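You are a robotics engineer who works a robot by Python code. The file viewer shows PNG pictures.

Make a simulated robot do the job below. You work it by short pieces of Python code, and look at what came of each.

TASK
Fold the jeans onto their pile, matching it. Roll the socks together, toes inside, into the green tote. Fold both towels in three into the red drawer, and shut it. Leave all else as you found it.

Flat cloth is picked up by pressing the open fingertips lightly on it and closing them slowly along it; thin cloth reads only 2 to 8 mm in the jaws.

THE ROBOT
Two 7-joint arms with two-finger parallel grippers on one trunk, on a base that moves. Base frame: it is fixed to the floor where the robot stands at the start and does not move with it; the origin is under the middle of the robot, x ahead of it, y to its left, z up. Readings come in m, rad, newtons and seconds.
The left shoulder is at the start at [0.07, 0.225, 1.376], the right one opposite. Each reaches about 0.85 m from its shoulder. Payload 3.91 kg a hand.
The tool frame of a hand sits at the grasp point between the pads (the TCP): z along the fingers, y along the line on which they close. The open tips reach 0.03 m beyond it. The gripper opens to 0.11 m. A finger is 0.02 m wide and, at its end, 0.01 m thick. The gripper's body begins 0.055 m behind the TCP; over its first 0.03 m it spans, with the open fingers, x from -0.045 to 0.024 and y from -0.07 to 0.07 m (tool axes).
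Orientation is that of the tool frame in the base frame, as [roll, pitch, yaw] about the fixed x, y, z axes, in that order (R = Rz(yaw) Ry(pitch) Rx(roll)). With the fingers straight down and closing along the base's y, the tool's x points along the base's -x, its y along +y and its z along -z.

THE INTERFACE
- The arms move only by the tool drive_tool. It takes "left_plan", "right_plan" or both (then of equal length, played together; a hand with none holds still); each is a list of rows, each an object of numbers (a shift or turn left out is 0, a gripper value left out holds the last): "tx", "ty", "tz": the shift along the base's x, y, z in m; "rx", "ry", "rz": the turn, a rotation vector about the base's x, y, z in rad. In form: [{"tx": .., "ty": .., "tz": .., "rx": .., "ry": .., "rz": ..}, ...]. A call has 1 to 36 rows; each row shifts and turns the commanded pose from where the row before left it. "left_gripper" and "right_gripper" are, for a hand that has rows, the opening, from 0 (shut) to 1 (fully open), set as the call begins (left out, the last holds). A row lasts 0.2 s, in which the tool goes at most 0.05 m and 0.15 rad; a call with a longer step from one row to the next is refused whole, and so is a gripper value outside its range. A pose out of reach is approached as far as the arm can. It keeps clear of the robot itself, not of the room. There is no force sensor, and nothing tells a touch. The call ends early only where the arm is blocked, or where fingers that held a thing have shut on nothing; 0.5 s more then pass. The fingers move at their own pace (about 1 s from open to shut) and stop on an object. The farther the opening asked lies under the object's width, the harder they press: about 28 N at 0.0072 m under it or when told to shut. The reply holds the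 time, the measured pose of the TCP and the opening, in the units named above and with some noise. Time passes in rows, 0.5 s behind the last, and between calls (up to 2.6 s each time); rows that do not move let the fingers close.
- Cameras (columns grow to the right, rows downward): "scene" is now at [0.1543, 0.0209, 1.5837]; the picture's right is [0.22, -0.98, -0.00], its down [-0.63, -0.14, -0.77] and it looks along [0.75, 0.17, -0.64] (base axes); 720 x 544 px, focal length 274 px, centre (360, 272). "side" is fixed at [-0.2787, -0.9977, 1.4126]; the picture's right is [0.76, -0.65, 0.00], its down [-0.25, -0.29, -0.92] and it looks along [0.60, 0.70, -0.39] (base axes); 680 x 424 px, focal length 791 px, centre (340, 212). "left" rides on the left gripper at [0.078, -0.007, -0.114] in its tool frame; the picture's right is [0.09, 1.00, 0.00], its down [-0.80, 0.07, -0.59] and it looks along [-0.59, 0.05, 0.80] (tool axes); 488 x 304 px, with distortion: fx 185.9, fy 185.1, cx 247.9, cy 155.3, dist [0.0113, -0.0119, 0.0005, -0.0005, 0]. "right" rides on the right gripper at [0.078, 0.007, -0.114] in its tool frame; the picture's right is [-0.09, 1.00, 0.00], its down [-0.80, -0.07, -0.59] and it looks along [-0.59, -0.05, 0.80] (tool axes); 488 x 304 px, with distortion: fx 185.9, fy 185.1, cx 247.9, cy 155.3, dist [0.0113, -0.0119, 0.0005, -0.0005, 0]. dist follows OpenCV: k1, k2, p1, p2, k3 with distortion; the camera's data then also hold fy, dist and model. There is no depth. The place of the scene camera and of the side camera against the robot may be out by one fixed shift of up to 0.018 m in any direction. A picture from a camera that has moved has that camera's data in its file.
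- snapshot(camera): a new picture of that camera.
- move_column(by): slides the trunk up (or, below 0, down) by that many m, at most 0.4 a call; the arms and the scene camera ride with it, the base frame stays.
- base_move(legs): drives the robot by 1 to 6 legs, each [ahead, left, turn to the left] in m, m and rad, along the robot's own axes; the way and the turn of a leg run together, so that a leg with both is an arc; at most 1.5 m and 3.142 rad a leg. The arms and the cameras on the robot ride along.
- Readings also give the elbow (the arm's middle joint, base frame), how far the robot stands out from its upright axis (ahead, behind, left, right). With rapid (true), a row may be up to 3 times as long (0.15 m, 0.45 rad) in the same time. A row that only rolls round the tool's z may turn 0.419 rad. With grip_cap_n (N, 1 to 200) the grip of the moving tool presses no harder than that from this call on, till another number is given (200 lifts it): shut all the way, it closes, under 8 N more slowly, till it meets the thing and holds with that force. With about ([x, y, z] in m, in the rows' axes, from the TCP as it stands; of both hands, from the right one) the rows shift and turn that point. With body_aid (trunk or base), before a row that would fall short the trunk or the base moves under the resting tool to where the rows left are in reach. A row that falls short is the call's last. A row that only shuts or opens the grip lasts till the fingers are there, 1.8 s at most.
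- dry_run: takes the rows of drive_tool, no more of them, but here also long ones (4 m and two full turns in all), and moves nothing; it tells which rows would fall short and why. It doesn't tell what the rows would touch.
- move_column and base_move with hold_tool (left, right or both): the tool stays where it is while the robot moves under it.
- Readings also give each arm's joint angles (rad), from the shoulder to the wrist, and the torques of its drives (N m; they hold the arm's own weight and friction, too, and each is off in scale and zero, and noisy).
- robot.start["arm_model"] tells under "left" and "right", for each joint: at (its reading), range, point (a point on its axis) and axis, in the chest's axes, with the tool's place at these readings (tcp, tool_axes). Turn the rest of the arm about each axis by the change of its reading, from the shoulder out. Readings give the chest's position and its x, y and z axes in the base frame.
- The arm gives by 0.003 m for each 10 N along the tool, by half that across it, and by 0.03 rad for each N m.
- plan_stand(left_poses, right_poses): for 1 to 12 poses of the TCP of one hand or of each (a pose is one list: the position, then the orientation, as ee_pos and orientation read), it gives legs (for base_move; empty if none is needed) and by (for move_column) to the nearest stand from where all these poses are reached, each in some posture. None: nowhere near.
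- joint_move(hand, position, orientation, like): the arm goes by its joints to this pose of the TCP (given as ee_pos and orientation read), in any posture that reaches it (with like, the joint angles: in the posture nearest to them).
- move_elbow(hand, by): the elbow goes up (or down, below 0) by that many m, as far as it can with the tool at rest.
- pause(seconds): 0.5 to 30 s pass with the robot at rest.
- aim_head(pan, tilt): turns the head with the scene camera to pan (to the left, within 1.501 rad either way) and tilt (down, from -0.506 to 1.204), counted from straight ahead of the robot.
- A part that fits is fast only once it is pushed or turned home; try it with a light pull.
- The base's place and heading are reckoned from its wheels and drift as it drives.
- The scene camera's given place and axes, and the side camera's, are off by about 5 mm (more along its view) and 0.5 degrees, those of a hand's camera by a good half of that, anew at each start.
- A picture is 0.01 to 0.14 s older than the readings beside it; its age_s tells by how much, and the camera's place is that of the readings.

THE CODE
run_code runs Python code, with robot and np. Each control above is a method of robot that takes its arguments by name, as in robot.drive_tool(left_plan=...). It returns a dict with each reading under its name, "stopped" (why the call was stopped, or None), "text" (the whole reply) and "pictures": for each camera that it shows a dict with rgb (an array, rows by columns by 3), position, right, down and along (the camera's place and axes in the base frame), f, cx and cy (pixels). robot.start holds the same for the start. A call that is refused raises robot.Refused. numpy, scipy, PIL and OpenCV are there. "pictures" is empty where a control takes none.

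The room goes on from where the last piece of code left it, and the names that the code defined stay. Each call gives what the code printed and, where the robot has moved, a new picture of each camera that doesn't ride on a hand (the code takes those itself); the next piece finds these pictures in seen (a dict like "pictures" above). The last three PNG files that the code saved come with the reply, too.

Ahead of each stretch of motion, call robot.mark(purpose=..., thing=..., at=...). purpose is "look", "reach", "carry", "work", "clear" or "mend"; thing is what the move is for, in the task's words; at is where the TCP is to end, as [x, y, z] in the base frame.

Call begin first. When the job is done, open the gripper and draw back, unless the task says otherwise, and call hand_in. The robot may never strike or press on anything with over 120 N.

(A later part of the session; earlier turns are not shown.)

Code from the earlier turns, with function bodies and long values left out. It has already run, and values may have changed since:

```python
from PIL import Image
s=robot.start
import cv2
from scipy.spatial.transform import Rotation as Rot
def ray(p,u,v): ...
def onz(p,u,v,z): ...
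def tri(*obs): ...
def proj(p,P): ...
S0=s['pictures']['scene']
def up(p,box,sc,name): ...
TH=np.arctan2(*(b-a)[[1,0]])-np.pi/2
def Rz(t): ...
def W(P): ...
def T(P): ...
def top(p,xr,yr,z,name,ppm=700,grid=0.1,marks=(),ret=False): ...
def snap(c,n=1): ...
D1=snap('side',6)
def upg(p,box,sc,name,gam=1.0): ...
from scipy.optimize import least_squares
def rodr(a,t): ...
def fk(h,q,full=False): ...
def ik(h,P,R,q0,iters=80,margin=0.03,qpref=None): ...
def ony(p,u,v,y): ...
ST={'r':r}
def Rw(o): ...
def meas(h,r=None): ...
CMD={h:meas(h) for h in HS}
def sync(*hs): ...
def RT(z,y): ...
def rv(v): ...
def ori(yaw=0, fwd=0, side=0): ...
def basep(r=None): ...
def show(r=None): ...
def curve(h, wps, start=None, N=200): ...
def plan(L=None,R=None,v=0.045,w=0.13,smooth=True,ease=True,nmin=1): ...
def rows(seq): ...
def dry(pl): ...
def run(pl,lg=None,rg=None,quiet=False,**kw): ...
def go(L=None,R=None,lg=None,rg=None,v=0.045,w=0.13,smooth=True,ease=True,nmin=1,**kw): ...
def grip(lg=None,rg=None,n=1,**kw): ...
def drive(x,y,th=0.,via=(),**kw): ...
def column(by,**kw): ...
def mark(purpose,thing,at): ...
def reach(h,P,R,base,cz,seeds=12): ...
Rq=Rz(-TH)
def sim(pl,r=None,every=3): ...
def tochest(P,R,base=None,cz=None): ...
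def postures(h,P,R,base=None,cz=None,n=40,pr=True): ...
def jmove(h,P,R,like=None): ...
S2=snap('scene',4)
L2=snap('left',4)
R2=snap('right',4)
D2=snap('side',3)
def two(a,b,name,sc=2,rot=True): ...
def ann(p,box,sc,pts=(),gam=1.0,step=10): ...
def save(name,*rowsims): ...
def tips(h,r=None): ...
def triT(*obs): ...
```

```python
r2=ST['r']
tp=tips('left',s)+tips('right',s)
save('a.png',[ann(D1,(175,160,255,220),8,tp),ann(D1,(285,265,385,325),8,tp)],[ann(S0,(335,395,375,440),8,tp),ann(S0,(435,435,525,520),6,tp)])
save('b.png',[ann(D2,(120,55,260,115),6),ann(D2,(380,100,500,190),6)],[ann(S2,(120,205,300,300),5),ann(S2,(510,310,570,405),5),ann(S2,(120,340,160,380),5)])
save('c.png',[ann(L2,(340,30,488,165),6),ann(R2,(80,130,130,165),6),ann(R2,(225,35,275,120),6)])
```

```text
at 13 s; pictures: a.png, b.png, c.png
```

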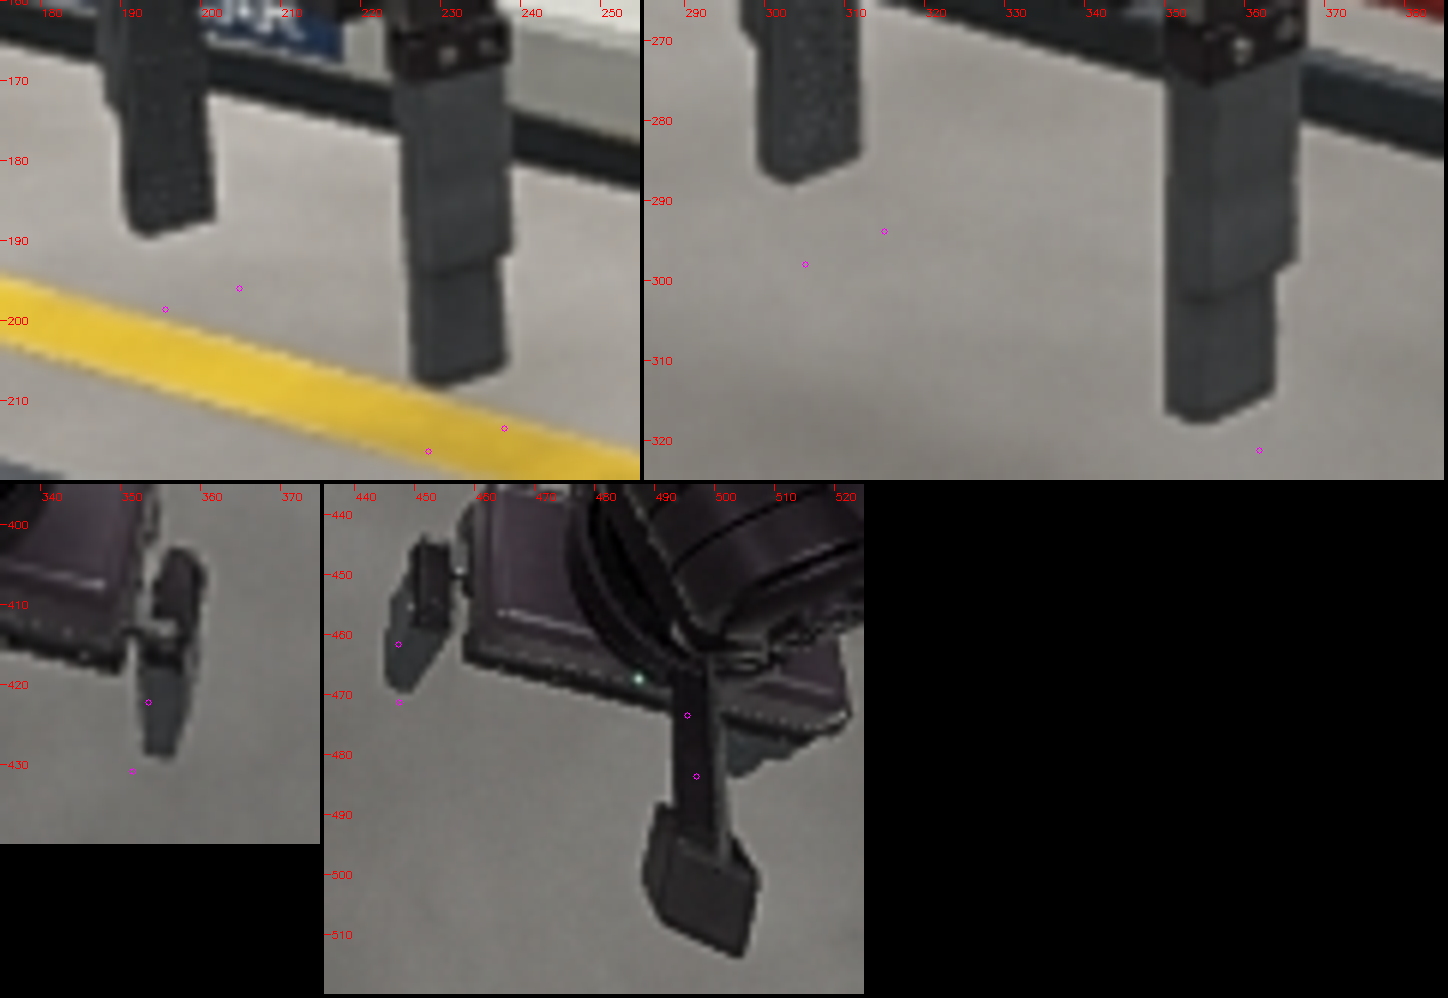

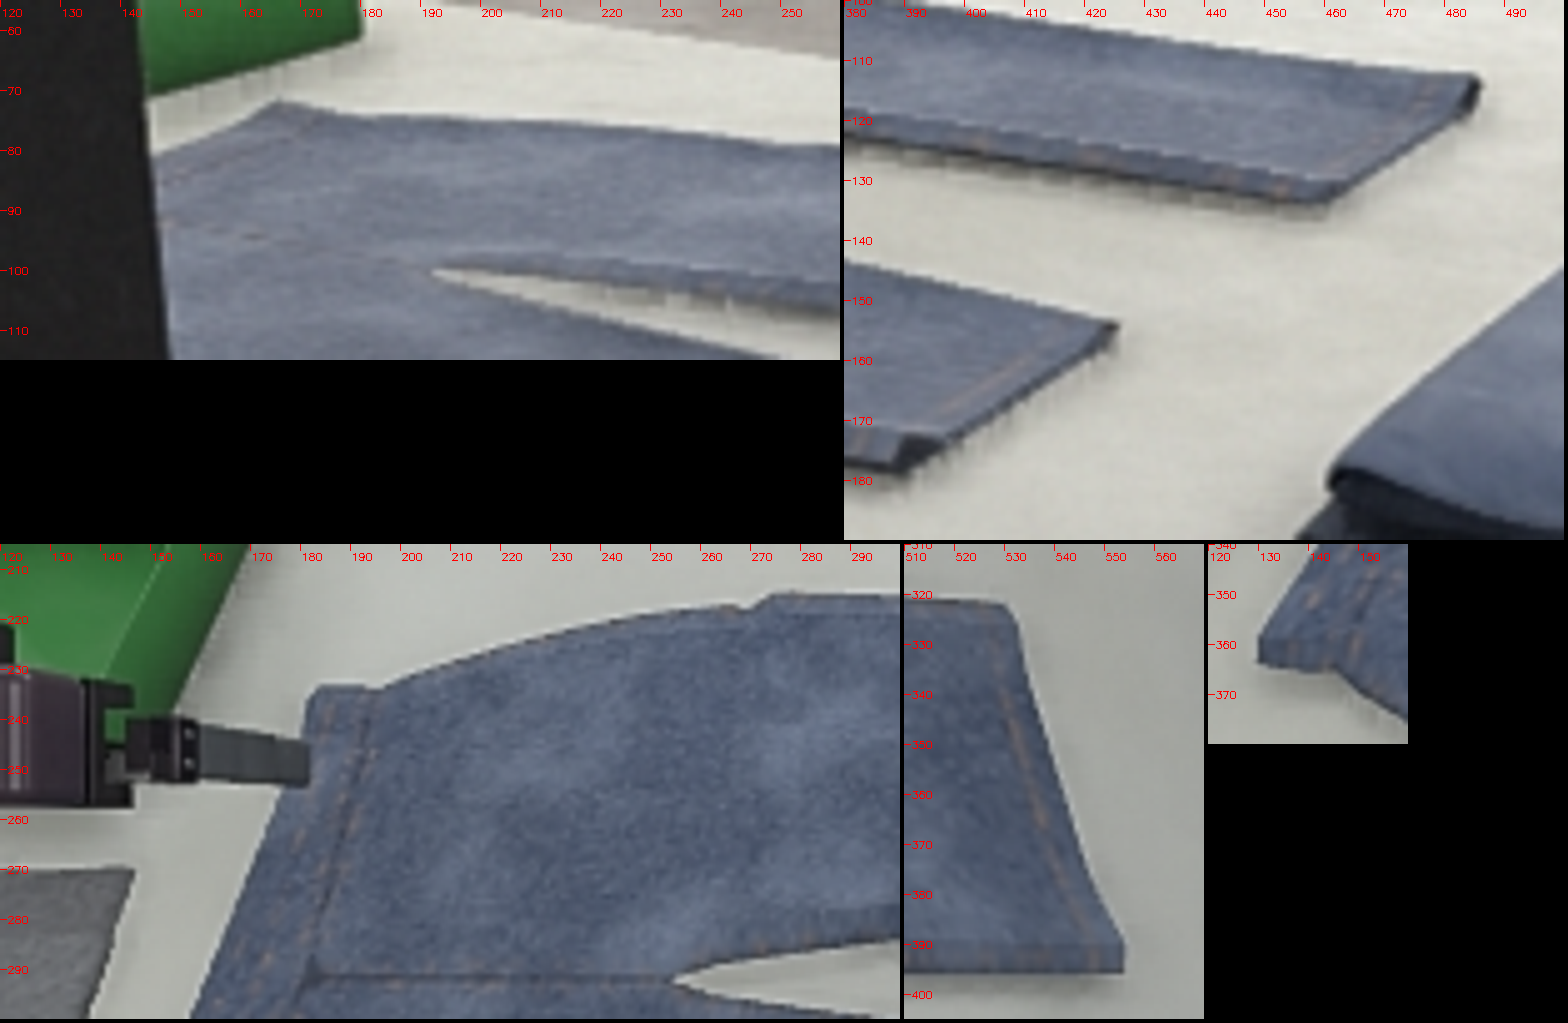

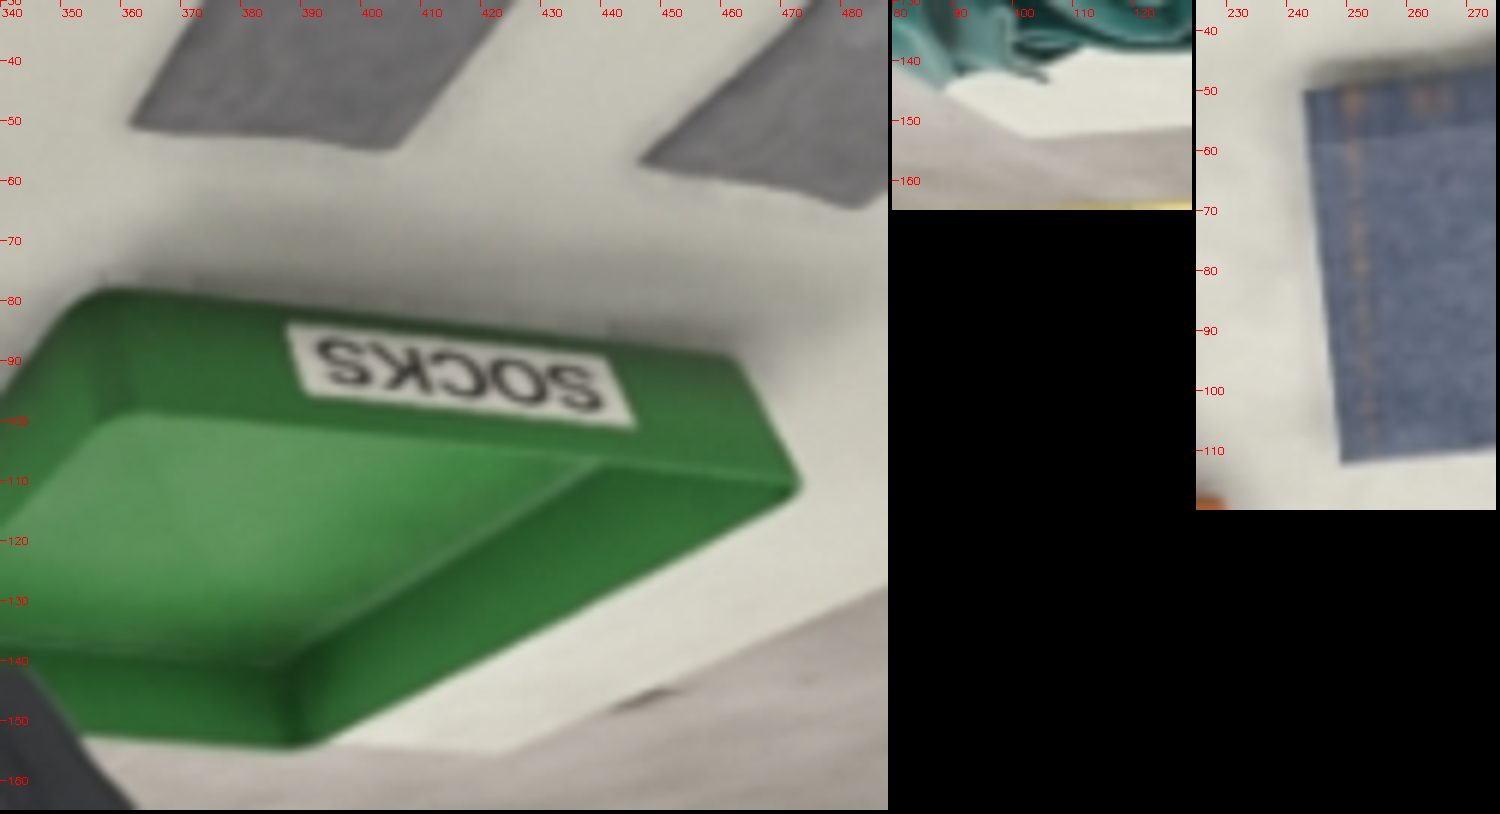

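```python
CAL={c:np.zeros(6) for c in('scene','side','left','right')}; CAL['shift']=np.zeros(3)
def fix(p,cam,head=None,cal=None,drift=None):
    cal=cal or CAL;x=cal[cam];q=dict(p)
    B=np.stack([p['right'],p['down'],p['along']],1);pos=np.array(p['position'])+B@x[:3]
    if cam=='scene': pos=pos+Rz(ST['r']['robot x, y, heading'][2] if head is None else head)@cal['shift']
    if cam=='side': pos=pos+cal['shift']
    B=B@Rot.from_rotvec(x[3:]).as_matrix()
    if drift is not None:
        c=drift[3:6];Rr=Rz(drift[2]);pos=c+Rr@(pos-c)+np.array([drift[0],drift[1],0]);B=Rr@B
    q['position']=pos;q['right'],q['down'],q['along']=B.T;return q
# views: name -> (picture, camera, heading, station)
h2=r2['robot x, y, heading'][2]
V={'S0':(S0,'scene',0.,0),'D':(D1,'side',0.,0),'S2':(S2,'scene',h2,1),'L2':(L2,'left',h2,1),'R2':(R2,'right',h2,1)}
STC={1:np.r_[r2['robot x, y, heading'][:2],0]}
def toolpt(h,r,x,y,z): p,R=meas(h,r);return W(p+R@np.array([x,y,z]))
KN=[] # known points in the robot's own reckoning
for (x,y),uv in zip([(.01,-.055),(-.01,-.055),(.01,.055),(-.01,.055)],[(178.9,111),(181.8,130.9),(314.3,122.3),(308.2,141.2)]):KN.append(('L2',toolpt('left',r2,x,y,.03),uv))
for (x,y),uv in zip([(.01,-.055),(-.01,-.055),(.01,.055),(-.01,.055)],[(185.9,128.3),(191.8,146),(316.2,118),(313.2,137.3)]):KN.append(('R2',toolpt('right',r2,x,y,.03),uv))
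KN+=[('S2',toolpt('left',r2,-.01,-.063,.03),(181.8,244.7)),('S2',toolpt('left',r2,.01,-.063,.03),(181.8,253.6)),('S2',toolpt('right',r2,-.01,.063,.03),(541.5,244.3)),('S2',toolpt('right',r2,.01,.063,.03),(541.9,253.5))]
KN+=[('D',toolpt('left',s,.01,.055,.03),(193.4,189.6)),('D',toolpt('left',s,-.01,.055,.03),(202,187.4)),('D',toolpt('right',s,.01,.055,.03),(303,288)),('D',toolpt('right',s,-.01,.055,.03),(312.2,284.5)),('D',toolpt('right',s,-.01,-.063,.03),(364,314.3)),('D',toolpt('left',s,-.01,-.063,.03),(238.5,205.8))]
KN+=[('S0',toolpt('left',s,.01,-.059,.03),(355,429.3)),('S0',toolpt('right',s,.01,.059,.03),(448,469.6))]
FE={'sock1r':(0.003,{'L2':(361.3,51),'S2':(147,269.7),'S0':(109.2,275.2)}),
'sock1l':(0.003,{'L2':(405.5,55.2),'S2':(119.5,270),'S0':(88.8,276.2)}),
'sock2r':(0.003,{'L2':(446.2,57),'S2':(94.8,272),'S0':(68,279.2)}),
'tabfl':(0,{'L2':(423.3,155.7),'S2':(55,179.6),'S0':(53.5,233)}),
'tabfr':(0,{'R2':(102.5,153),'S2':(642,179.8),'S0':(462,213.3)}),
'tabnr':(0,{'S0':(545.8,319.8),'D':(678.5,256.5)}),
'waistf':(None,{'L2':(299,99.3),'S2':(183,233.3),'D':(166,71.7),'S0':(141,255.2)}),
'hemff':(None,{'R2':(249,112.5),'S2':(500.5,219.3),'D':(485.8,112.7),'S0':(365.8,235.5)}),
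'hemfi':(None,{'R2':(242.7,50),'S2':(513,266.5),'D':(460,134),'S0':(369.3,257.5)}),
'hemni':(None,{'S2':(531.5,322),'D':(425.5,153.7),'S0':(374.6,283.6)}),
'hemnn':(None,{'S2':(554,395.7),'D':(389.5,179),'S0':(381,317.8)}),
'crotch':(None,{'S2':(254.3,292.3),'D':(191,100),'S0':(186.8,281.7)}),
'hip':(None,{'S2':(274.5,214.8),'L2':(188,109.3),'S0':(212,242.3)}),
}
def BA(pr=True):
    names=list(FE);cams=['scene','side','left','right'];sts=sorted(STC)
    def unpack(x):
        cal={c:x[6*i:6*i+6] for i,c in enumerate(cams)};cal['shift']=x[24:27];zt=x[27]
        dr={k:np.r_[x[28+3*i:31+3*i],STC[k]] for i,k in enumerate(sts)};P=x[28+3*len(sts):].reshape(-1,3);return cal,zt,dr,P
    def res(x,det=False):
        cal,zt,dr,P=unpack(x);o=[];lab=[]
        own={k:fix(v[0],v[1],v[2],cal) for k,v in V.items()};wor={k:fix(v[0],v[1],v[2],cal,dr.get(v[3])) for k,v in V.items()}
        for k,Pw,uv in KN:o.append((proj(own[k],Pw)-uv)/0.7);lab.append(('kn',k))
        for n,Pi in zip(names,P):
            for k,uv in FE[n][1].items():o.append((proj(wor[k],Pi)-uv)/0.7);lab.append((n,k))
        if det:return [(l,(e*0.7).round(1)) for l,e in zip(lab,o) if np.abs(e).max()>1.5]
        for n,Pi in zip(names,P):
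            if FE[n][0] is not None:o.append([(Pi[2]-zt-FE[n][0])/0.0015])
        for c in cams:
            f=1 if c in('scene','side') else 0.6
            o.append(cal[c]/(f*np.array([.004,.004,.008,.007,.007,.007])))
        o.append(cal['shift']/0.009)
        for k in sts:o.append(dr[k][:3]/np.array([.01,.01,.01]))
        return np.concatenate([np.ravel(a) for a in o])
    P0=[tri(*[(V[k][0],*uv) for k,uv in FE[n][1].items()])[0] for n in names]
    x0=np.r_[np.zeros(27),0.83,np.zeros(3*len(sts)),np.ravel(P0)]
    sol=least_squares(res,x0,x_scale=0.01,loss='soft_l1');cal,zt,dr,P=unpack(sol.x)
    sd=np.sqrt(np.diag(np.linalg.pinv(sol.jac.T@sol.jac)))
    if pr:
        print('cost',sol.cost,'zt',zt,'+-',sd[27]);print(cal);print(dr)
        for n,Pi in zip(names,P):print(n,T(Pi))
        print(res(sol.x,True))
    return cal,zt,dr,dict(zip(names,P))
cal,zt,dr,PP=BA()
```

```text
cost 20.425776142497963 zt 0.8219515272904634 +- 0.002483371939090129
{'scene': array([ 0.0006, -0.0003, -0.0013, -0.0011, -0.0061,  0.0005]), 'side': array([-0.0011,  0.0015,  0.0022, -0.0029,  0.0026, -0.0004]), 'left': array([ 0.0015,  0.0017,  0.0059,  0.0003, -0.0002, -0.0007]), 'right': array([-0.0019, -0.0037, -0.0006, -0.0011, -0.004 , -0.0013]), 'shift': array([ 0.0008, -0.0005, -0.0112])}
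{1: array([0.0034, 0.0025, 0.0082, 0.4614, 0.4624, 0.    ])}
sock1r [1.1256 0.9536 0.825 ]
sock1l [1.1241 1.036  0.8252]
sock2r [1.1174 1.1101 0.8248]
tabfl [1.5156 1.4581 0.822 ]
tabfr [ 1.5192 -0.7332  0.8218]
tabnr [ 0.7232 -0.731   0.8219]
waistf [1.2565 0.8851 0.8303]
hemff [ 1.3152 -0.1562  0.8364]
hemfi [ 1.1422 -0.1564  0.8253]
hemni [ 0.9633 -0.1555  0.8283]
hemnn [ 0.7841 -0.1579  0.8255]
crotch [1.0536 0.6124 0.8222]
hip [1.345  0.6019 0.8225]
[(('kn', 'L2'), array([0.3, 1.6])), (('waistf', 'D'), array([ 1.6, -0.4])), (('hemfi', 'D'), array([-1.4,  0.3]))]
at 13 s; pictures: none, as the robot has not moved
```

```python
CAL.update(cal);ZT=0.822
def cs(c,n=3):
    p=snap(c,n);q=fix(p,c);q['raw']=p;return q
_top=top
def topim(p,xr,yr,z,ppm=700,grid=0.1,marks=(),gam=1.0):
    xs=xr[1]-(np.arange(int((xr[1]-xr[0])*ppm))+.5)/ppm;ys=yr[1]-(np.arange(int((yr[1]-yr[0])*ppm))+.5)/ppm
    X,Y=np.meshgrid(xs,ys,indexing='ij');P=W(np.stack([X,Y,np.full_like(X,z)],-1))
    uv=(proj(p,P)-0.5).astype(np.float32)
    im=cv2.remap(np.ascontiguousarray((255*(p['rgb']/255.)**gam).astype(np.uint8)),uv[...,0],uv[...,1],cv2.INTER_CUBIC)
    if not grid:return im
    ov=im.copy();gx=np.arange(np.ceil(xr[0]/grid)*grid,xr[1],grid);gy=np.arange(np.ceil(yr[0]/grid)*grid,yr[1],grid)
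    for x in gx:r=int(round((xr[1]-x)*ppm));cv2.line(ov,(0,r),(im.shape[1],r),(255,255,0),1)
    for y in gy:r=int(round((yr[1]-y)*ppm));cv2.line(ov,(r,0),(r,im.shape[0]),(255,255,0),1)
    im=cv2.addWeighted(im,0.75,ov,0.25,0)
    for x in gx:r=int(round((xr[1]-x)*ppm));cv2.putText(im,'%.2f'%x,(2,r-2),0,0.42,(255,0,0),1,cv2.LINE_AA)
    for y in gy:r=int(round((yr[1]-y)*ppm));cv2.putText(im,'%.2f'%y,(r+2,12),0,0.42,(255,0,0),1,cv2.LINE_AA)
    for m in marks:cv2.circle(im,(int((yr[1]-m[1])*ppm),int((xr[1]-m[0])*ppm)),4,(255,0,255),1)
    return im
def zp(p,u,v,z): return T(onz(p,u,v,z))
S2c=fix(S2,'scene')
save('a.png',topim(S2c,(0.68,1.55),(-0.75,1.45),0.827,720))
for n,uv in [('waist far',(183,233.3)),('waist near',(130,363.5)),('waist mid',(167,292)),('hem ff',(500.5,219.3)),('hem fi',(513,266.5)),('hem ni',(531.5,322)),('hem nn',(554,395.7)),('crotch',(254.3,292.3)),('hip',(274.5,214.8))]:print(n,zp(S2c,*uv,0.828))
print(zp(S2c,55,179.6,ZT),zp(S2c,642,179.8,ZT))
```

```text
waist far [1.2618 0.8796 0.828 ]
waist near [0.8508 0.8828 0.828 ]
waist mid [1.0501 0.8584 0.828 ]
hem ff [ 1.3157 -0.1687  0.828 ]
hem fi [ 1.1321 -0.1599  0.828 ]
hem ni [ 0.9577 -0.1618  0.828 ]
hem nn [ 0.7754 -0.159   0.828 ]
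crotch [1.0484 0.6058 0.828 ]
hip [1.3391 0.5922 0.828 ]
[1.5212 1.4485 0.822 ] [ 1.5065 -0.7419  0.822 ]
at 13 s; pictures: a.png
```

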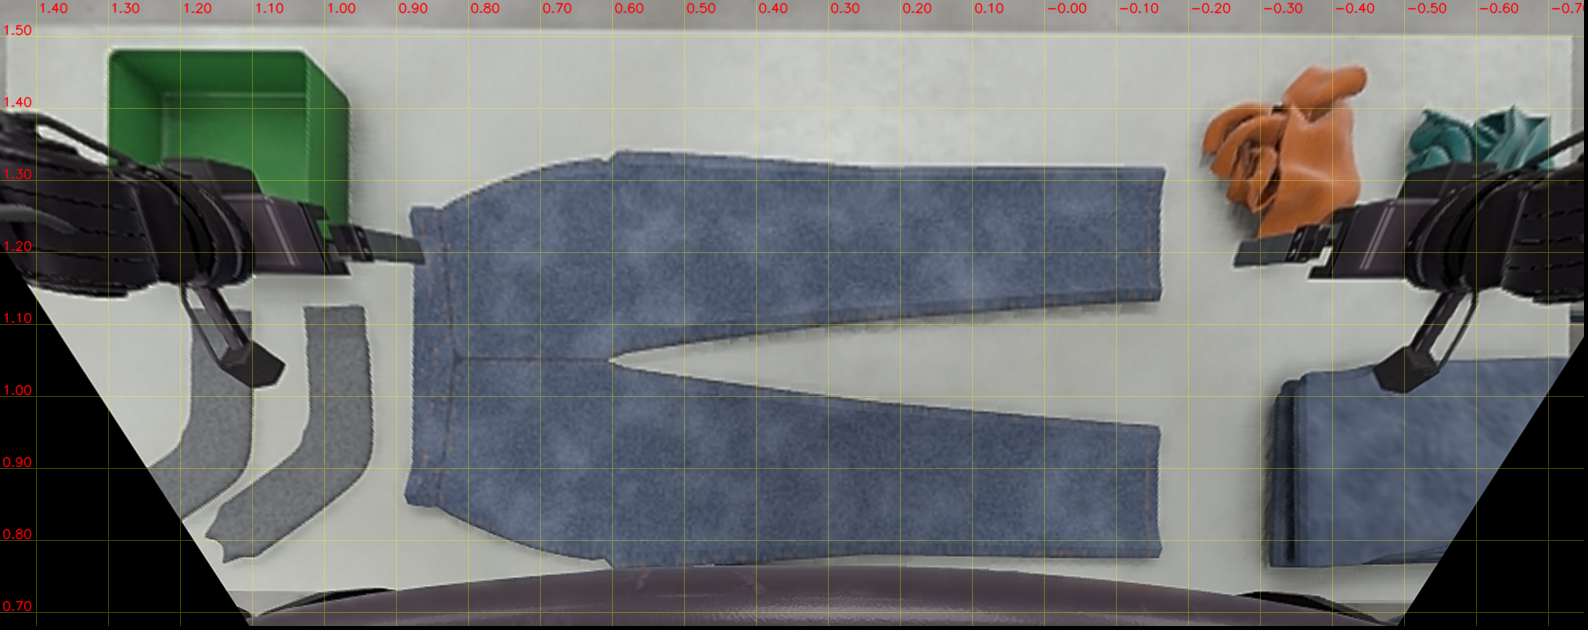

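```python
def simq(h,seq,q,base,cz,every=3):
    q=np.array(q,float)
    for i,(P,R) in enumerate(seq):
        Pc,Rc=tochest(P,R,base,cz);q,e=ik(h,Pc,Rc,q)
        if i%every==0 or i==len(seq)-1: print(h,i,np.round(P,3),q.round(2),'e %.3f'%e,'elb',fk(h,q,True)[2][3].round(2))
    return q
for bx,cz in((0.68,1.24),(0.70,1.24)):
  for h,P,yw in(('left',[1.27,0.78,0.855],-90),('right',[1.292,-0.07,0.855],90)):
    st=(CMD[h][0]+[bx-0.58,0.04,cz-1.376],CMD[h][1]);old=CMD[h];CMD[h]=st
    pl=plan(**{'L' if h=='left' else 'R':[(P,ori(yw))]});CMD[h]=old
    simq(h,pl[h],ST['r'][h+'_joint angles'],(bx,0.34,0),cz,5)
```

```text
left 0 [1.131 0.789 0.943] [ 0.59  1.73 -0.93  2.   -0.71 -0.16  1.83] e 0.000 elb [0.06 0.52 0.03]
left 5 [1.175 0.786 0.915] [ 0.67  1.4  -0.82  1.66 -1.07 -0.11  1.2 ] e 0.000 elb [ 0.12  0.52 -0.04]
left 10 [1.228 0.783 0.882] [ 1.    1.   -0.96  1.11 -1.38 -0.22  0.43] e 0.000 elb [ 0.22  0.47 -0.08]
left 15 [1.27  0.78  0.855] [ 1.25  0.63 -1.22  0.46 -1.41 -0.26 -0.23] e 0.000 elb [ 0.31  0.39 -0.07]
right 0 [ 1.127 -0.111  0.944] [ 0.36  1.79 -0.76  2.01 -0.63 -0.13  1.86] e 0.000 elb [ 0.06 -0.52  0.05]
right 5 [ 1.179 -0.098  0.916] [ 0.49  1.33 -0.56  1.64 -1.15 -0.18  1.17] e 0.000 elb [ 0.12 -0.51 -0.06]
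right 10 [ 1.242 -0.083  0.882] [ 0.95  0.91 -0.81  1.05 -1.44 -0.34  0.41] e 0.000 elb [ 0.23 -0.45 -0.1 ]
right 15 [ 1.292 -0.07   0.855] [ 1.3   0.44 -1.17  0.17 -1.37 -0.32 -0.35] e 0.000 elb [ 0.34 -0.33 -0.06]
left 0 [1.151 0.789 0.943] [ 0.59  1.73 -0.93  2.   -0.71 -0.16  1.83] e 0.000 elb [0.06 0.52 0.03]
left 5 [1.189 0.786 0.915] [ 0.66  1.43 -0.82  1.68 -1.05 -0.1   1.21] e 0.000 elb [ 0.11  0.52 -0.04]
left 10 [1.234 0.783 0.882] [ 0.95  1.05 -0.94  1.19 -1.38 -0.21  0.47] e 0.000 elb [ 0.21  0.48 -0.08]
left 15 [1.27  0.78  0.855] [ 1.18  0.75 -1.17  0.7  -1.43 -0.27 -0.12] e 0.000 elb [ 0.28  0.42 -0.08]
right 0 [ 1.147 -0.111  0.944] [ 0.36  1.79 -0.76  2.01 -0.63 -0.13  1.86] e 0.000 elb [ 0.06 -0.52  0.05]
right 5 [ 1.193 -0.098  0.916] [ 0.46  1.36 -0.56  1.67 -1.13 -0.16  1.18] e 0.000 elb [ 0.11 -0.52 -0.06]
right 10 [ 1.248 -0.083  0.882] [ 0.9   0.96 -0.8   1.14 -1.44 -0.32  0.45] e 0.000 elb [ 0.22 -0.46 -0.1 ]
right 15 [ 1.292 -0.07   0.855] [ 1.22  0.63 -1.18  0.57 -1.43 -0.3  -0.14] e 0.000 elb [ 0.31 -0.39 -0.08]
at 13 s; pictures: none, as the robot has not moved
```

```python
mark('reach','jeans',[1.27,0.78,0.90])
drive(0.70,0.345,0.)
column(-0.155)
pl=plan(L=[([1.21,0.785,0.925],ori(-55,10)),([1.268,0.78,0.895],ori(-90))],R=[([1.22,-0.085,0.925],ori(55,10)),([1.29,-0.07,0.895],ori(90))])
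d=dry(pl)
```

```text
t 14.6 stopped None base [0.6962 0.3434 0.0074] chest z 1.376
  left [1.148  0.7974 1.0786] err [0. 0. 0.] aerr 0.000 open 0.11 z [ 0.5003  0.0004 -0.8658] y [-0.0002  1.      0.0004]
     q [0.592, 1.749, -0.941, 2.004, -0.693, -0.155, 1.833] tau [6.34, 10.93, 7.82, -0.25, 1.07, 0.1, 0.0] elb [0.7547 0.8689 1.414 ]
  right [ 1.1489 -0.1023  1.0803] err [0. 0. 0.] aerr 0.000 open 0.11 z [ 0.5004  0.0009 -0.8658] y [-0.0072  1.     -0.0031]
     q [0.361, 1.801, -0.759, 2.019, -0.63, -0.138, 1.871] tau [8.71, 13.68, 6.73, 0.63, 0.87, -0.01, -0.01] elb [ 0.7632 -0.1746  1.433 ]
t 17.1 stopped None base [0.6961 0.3435 0.0074] chest z 1.2219
  left [1.1474 0.7969 0.9249] err [0. 0. 0.] aerr 0.000 open 0.11 z [ 0.5012 -0.0004 -0.8653] y [ 0.0002  1.     -0.0004]
     q [0.597, 1.744, -0.942, 2.0, -0.696, -0.157, 1.831] tau [6.12, 10.32, 8.08, -1.28, 1.05, -0.12, -0.11] elb [0.7547 0.8689 1.258 ]
  right [ 1.1479 -0.1029  0.9259] err [0. 0. 0.] aerr 0.000 open 0.11 z [ 0.5012  0.0009 -0.8653] y [-0.0072  1.     -0.0031]
     q [0.368, 1.794, -0.763, 2.016, -0.634, -0.14, 1.868] tau [7.61, 12.65, 7.19, -0.05, 0.9, -0.2, -0.14] elb [ 0.7641 -0.1749  1.277 ]
DRY 15 rows: every row is in reach
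at 17 s; pictures: scene, side
```

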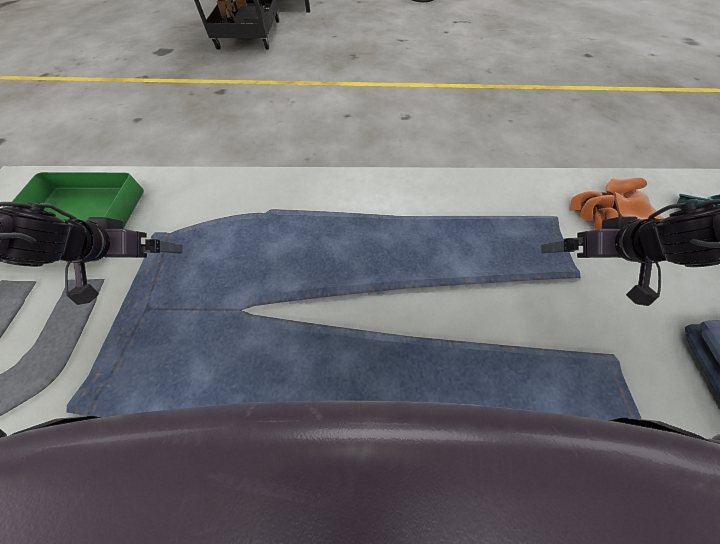

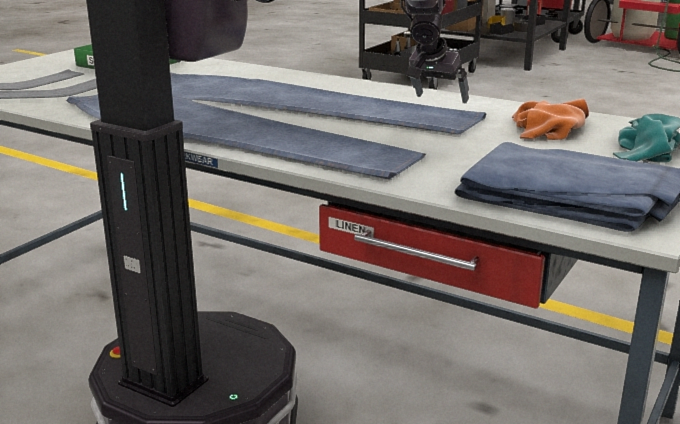

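```python
S3=cs('scene');L3=cs('left');R3=cs('right');r3=ST['r']
run(pl,lg=0.05,rg=0.05)
L4=cs('left');R4=cs('right');S4=cs('scene');r4=ST['r']
save('a.png',topim(S3,(0.8,1.55),(-0.45,1.15),0.827,950,0.05))
save('b.png',[ann(L4,(60,0,440,200),2),ann(R4,(60,0,440,200),2)],[topim(L4,(1.15,1.40),(0.65,0.95),0.826,2400,0.02,tips('left')),topim(R4,(1.17,1.42),(-0.22,0.08),0.828,2400,0.02,tips('right'))])
```

```text
t 21.2 stopped None base [0.6961 0.3435 0.0074] chest z 1.2209
  left [1.2661 0.7804 0.8947] err [-1.895   0.3634 -0.3   ] aerr 0.004 open 0.0504 z [ 0.0004 -0.002  -1.    ] y [1.     0.0036 0.0004]
     q [1.576, 0.848, -1.824, 0.984, -1.36, 0.141, 0.15] tau [16.28, -0.44, 6.64, -1.66, 0.14, -0.02, -0.03] elb [0.9792 0.7832 1.217 ]
  right [ 1.2904 -0.0701  0.8949] err [ 0.4369 -0.0711 -0.1   ] aerr 0.005 open 0.0495 z [-0.0016  0.002  -1.    ] y [-1.      0.0048  0.0016]
     q [1.574, 0.742, -1.85, 0.862, -1.358, 0.183, 0.148] tau [20.34, 1.48, 4.88, -0.49, -0.17, 0.08, -0.11] elb [ 1.0036 -0.0669  1.217 ]
at 21 s; pictures: scene, side, a.png, b.png
```

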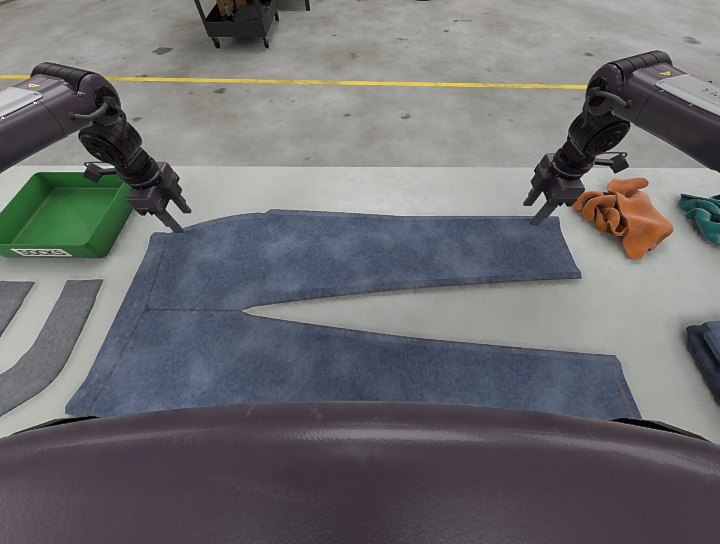

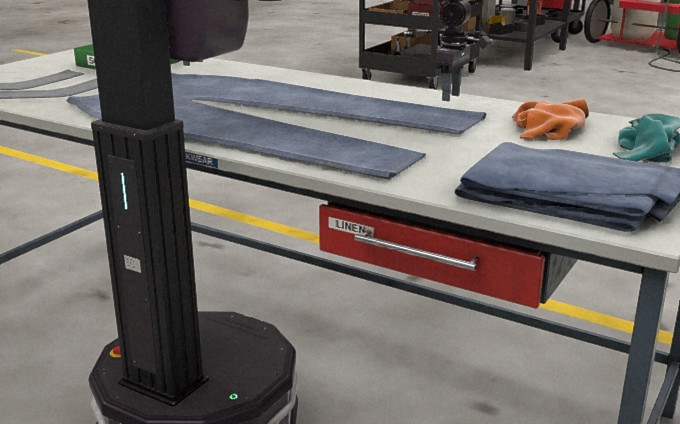

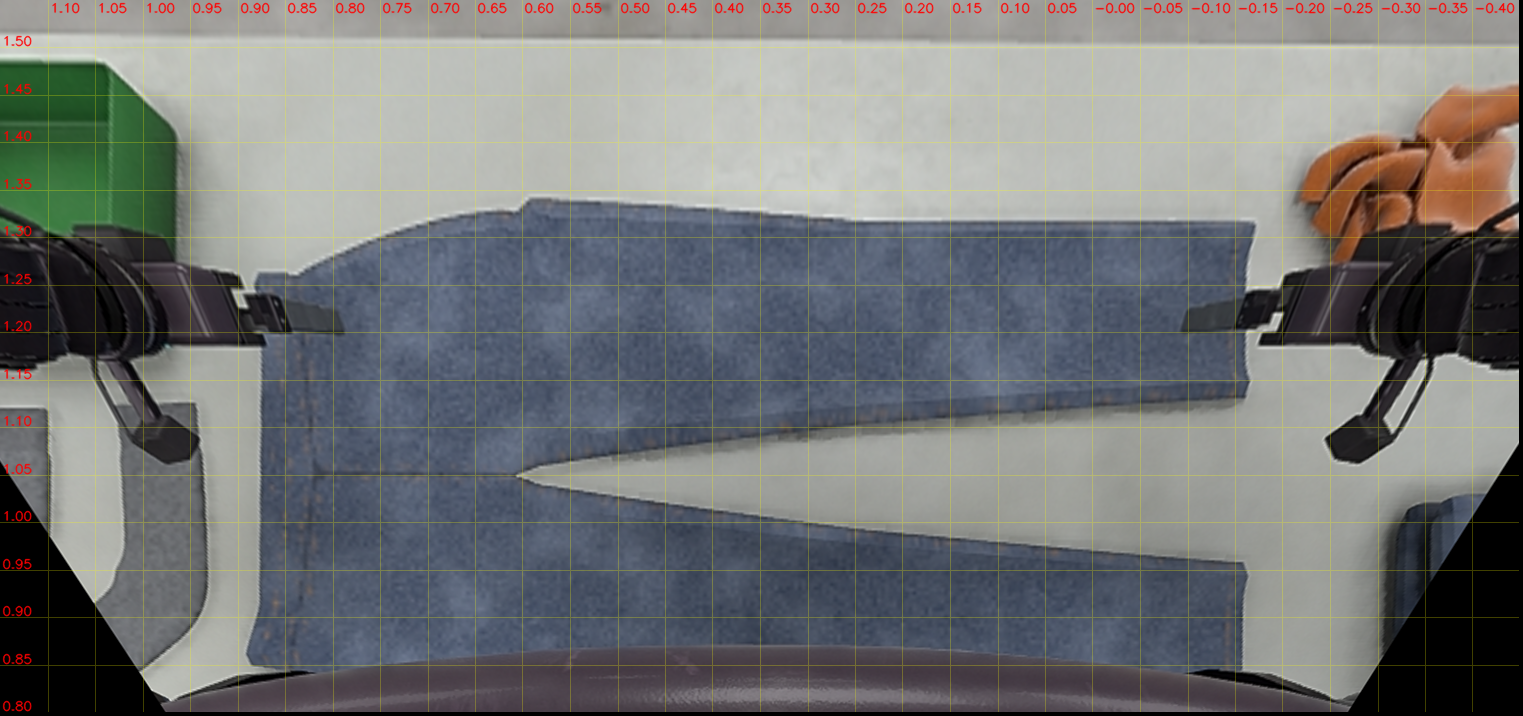

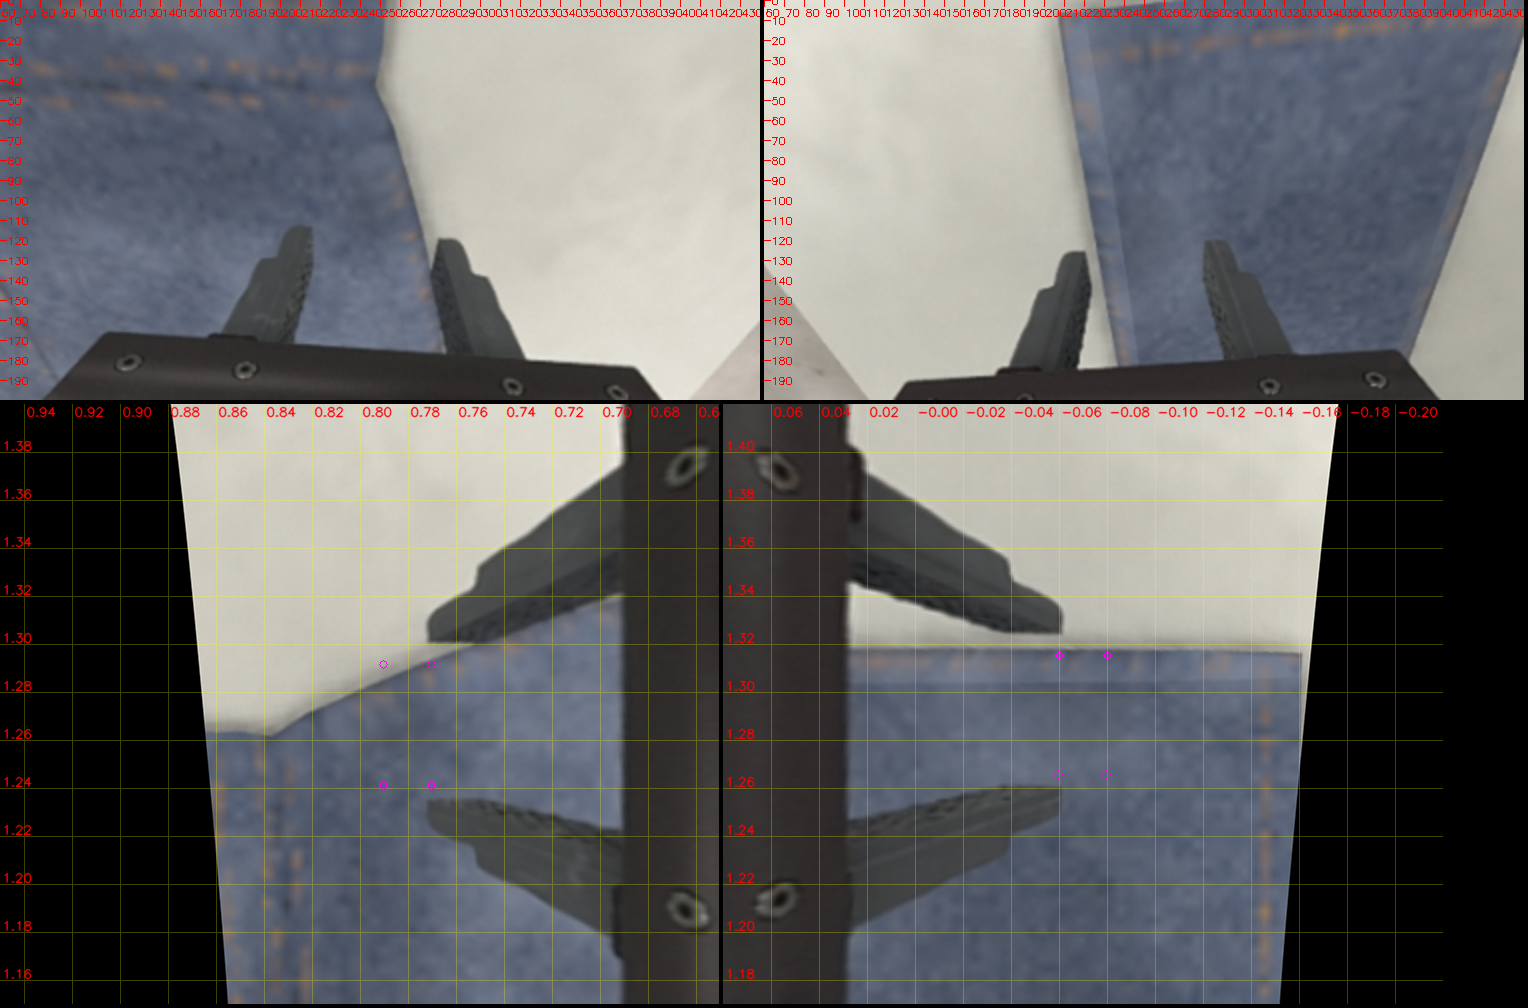

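```python
def force(h,r,r0):
    # force on the tool (table frame) from the change of joint torques
    q=np.array(r[h+'_joint angles']);p,R,pts,axs=fk(h,q,True);J=np.cross(axs,p-pts).T
    dt=np.array(r[h+'_joint torques'])-np.array(r0[h+'_joint torques'])
    return -Rz(basep(r)[2])@np.linalg.lstsq(J.T,dt,rcond=None)[0]
mark('reach','jeans',[1.271,0.78,0.853])
go(L=[([1.272,0.78,0.875],None),([1.272,0.78,0.853],None)],R=[([1.297,-0.07,0.875],None),([1.297,-0.07,0.853],None)],v=0.012)
print(force('left',ST['r'],r4),force('right',ST['r'],r4))
def wr(name='b.png',box=(90,20,410,190),sc=2.4,extra=None):
    global Lw,Rw_
    Lw=cs('left',2);Rw_=cs('right',2)
    rows_=[[ann(Lw,box,sc,step=50),ann(Rw_,box,sc,step=50)]]
    if extra is not None: rows_.append(extra)
    save(name,*rows_)
def sideim(P,half=50,sc=6,n=2):
    D=cs('side',n);u,v=proj(D,W(P));u=int(np.clip(u,half*1.3,680-half*1.3));v=int(np.clip(v,half,424-half))
    return ann(D,(int(u-half*1.3),v-half,int(u+half*1.3),v+half),sc,step=50)
wr(extra=sideim([1.3,-0.07,0.85]))
```

```text
t 22.7 stopped None base [0.6961 0.3434 0.0074] chest z 1.2219
  left [1.2702 0.7801 0.8533] err [-1.7808  0.093   0.3   ] aerr 0.003 open 0.0506 z [-0.0016 -0.002  -1.    ] y [ 1.      0.0016 -0.0016]
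     q [1.522, 0.787, -1.915, 0.909, -1.244, 0.202, 0.161] tau [16.23, -0.85, 5.37, -2.28, 0.24, 0.29, -0.07] elb [0.9898 0.7703 1.205 ]
  right [ 1.2977 -0.0701  0.853 ] err [ 0.6791 -0.0853  0.    ] aerr 0.005 open 0.0495 z [-0.0016  0.002  -1.    ] y [-1.      0.0048  0.0016]
     q [1.508, 0.658, -1.937, 0.742, -1.25, 0.262, 0.145] tau [20.31, 1.16, 3.42, -1.12, -0.14, 0.29, -0.11] elb [ 1.0163 -0.0469  1.199 ]
[-0.8245 -0.7065  1.4515] [-0.5374  0.8568  1.0524]
at 23 s; pictures: scene, side, b.png
```

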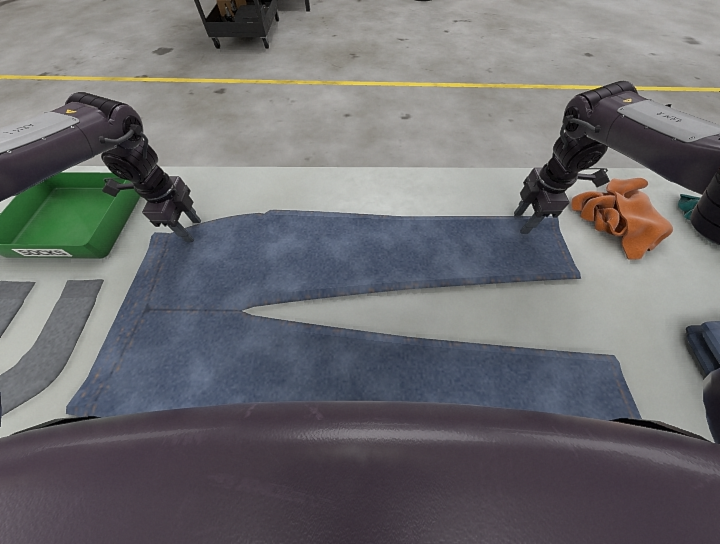

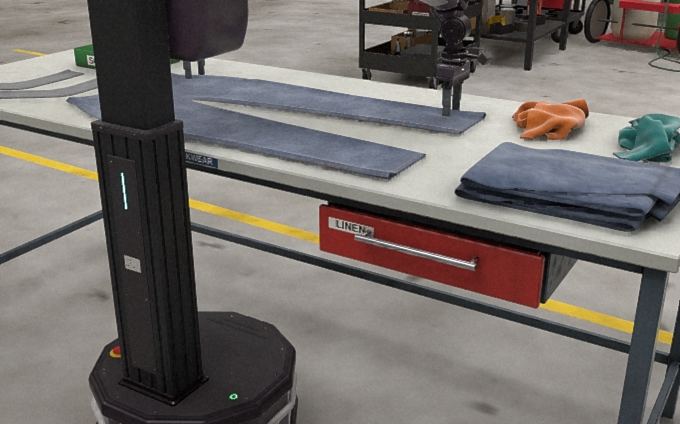

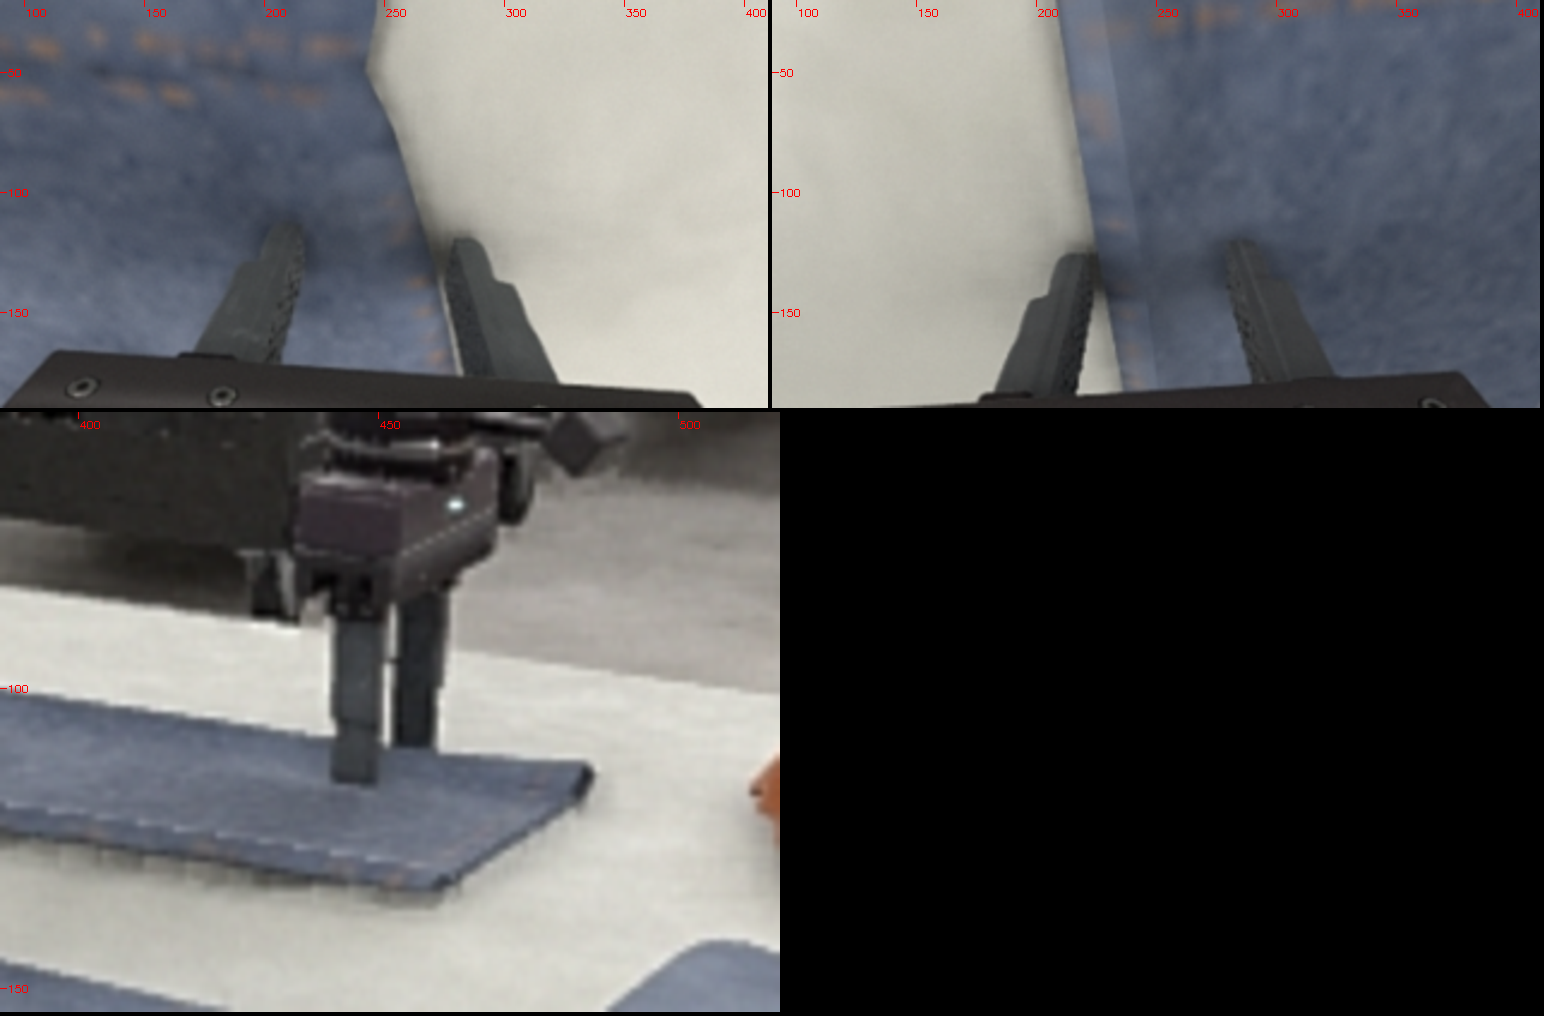

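```python
r5=ST['r']
def dz(h,d): return [(CMD[h][0]+[0,0,d],None)]
go(L=dz('left',-0.003),R=dz('right',-0.003))
print(force('left',ST['r'],r5),force('right',ST['r'],r5))
```

```text
t 23.3 stopped None base [0.6961 0.3435 0.0074] chest z 1.2221
  left [1.2703 0.7802 0.8527] err [-1.655   0.1576  2.7   ] aerr 0.004 open 0.0506 z [-0.0036 -0.002  -1.    ] y [ 1.      0.0016 -0.0036]
     q [1.518, 0.778, -1.916, 0.895, -1.244, 0.206, 0.155] tau [14.14, -1.18, 4.92, -1.68, 0.48, 0.25, 0.04] elb [0.9924 0.7685 1.204 ]
  right [ 1.2975 -0.0702  0.8525] err [ 0.5228 -0.2452  2.5   ] aerr 0.006 open 0.0495 z [-0.0036  0.002  -1.    ] y [-1.      0.0048  0.0036]
     q [1.504, 0.651, -1.941, 0.73, -1.25, 0.267, 0.14] tau [17.84, 1.34, 2.76, -0.56, -0.23, 0.22, -0.13] elb [ 1.0179 -0.0453  1.199 ]
[-0.683   0.5408  4.5431] [ 0.5415 -0.0136  4.2639]
at 23 s; pictures: scene, side
```

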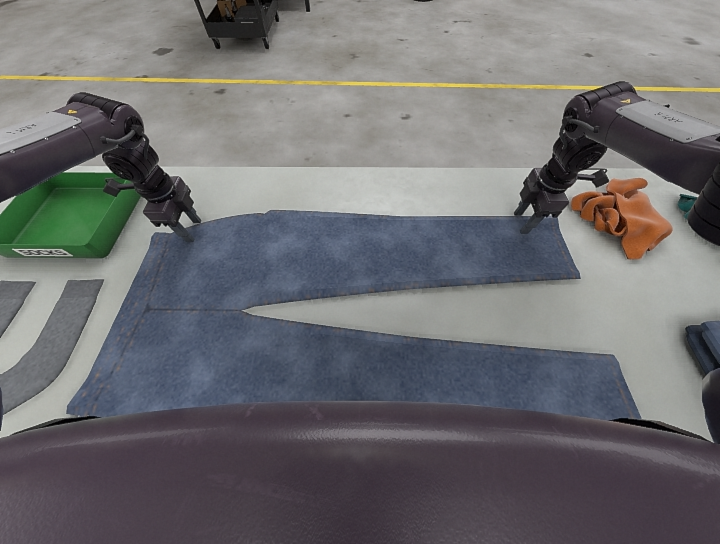

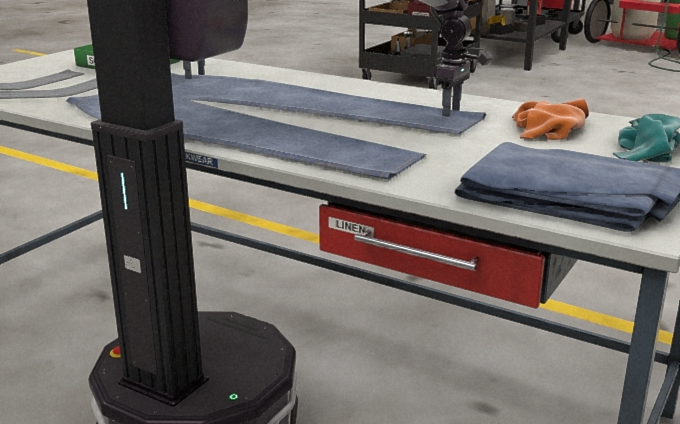

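```python
mark('work','jeans',[1.272,0.78,0.852])
grip(0,0,n=6,grip_cap_n=7.5)
wr(extra=sideim([1.3,-0.07,0.85]))
```

```text
t 28.1 stopped None base [0.6961 0.3435 0.0074] chest z 1.222
  left [1.2697 0.779  0.8531] err [-2.338  -0.9884  3.1   ] aerr 0.004 open 0.0139 z [-0.0036 -0.002  -1.    ] y [ 1.      0.0006 -0.0036]
     q [1.517, 0.775, -1.913, 0.894, -1.246, 0.206, 0.154] tau [14.21, -0.36, 4.48, -2.23, 0.91, -0.12, -0.05] elb [0.9924 0.7685 1.203 ]
  right [ 1.2967 -0.0699  0.8526] err [-0.3036  0.1251  2.6   ] aerr 0.006 open 0.009 z [-0.0006  0.005  -1.    ] y [-1.      0.0038  0.0006]
     q [1.503, 0.654, -1.934, 0.733, -1.248, 0.265, 0.14] tau [18.35, 1.95, 2.9, -0.58, 0.26, -0.11, -0.07] elb [ 1.0176 -0.0462  1.198 ]
at 28 s; pictures: scene, side, b.png
```

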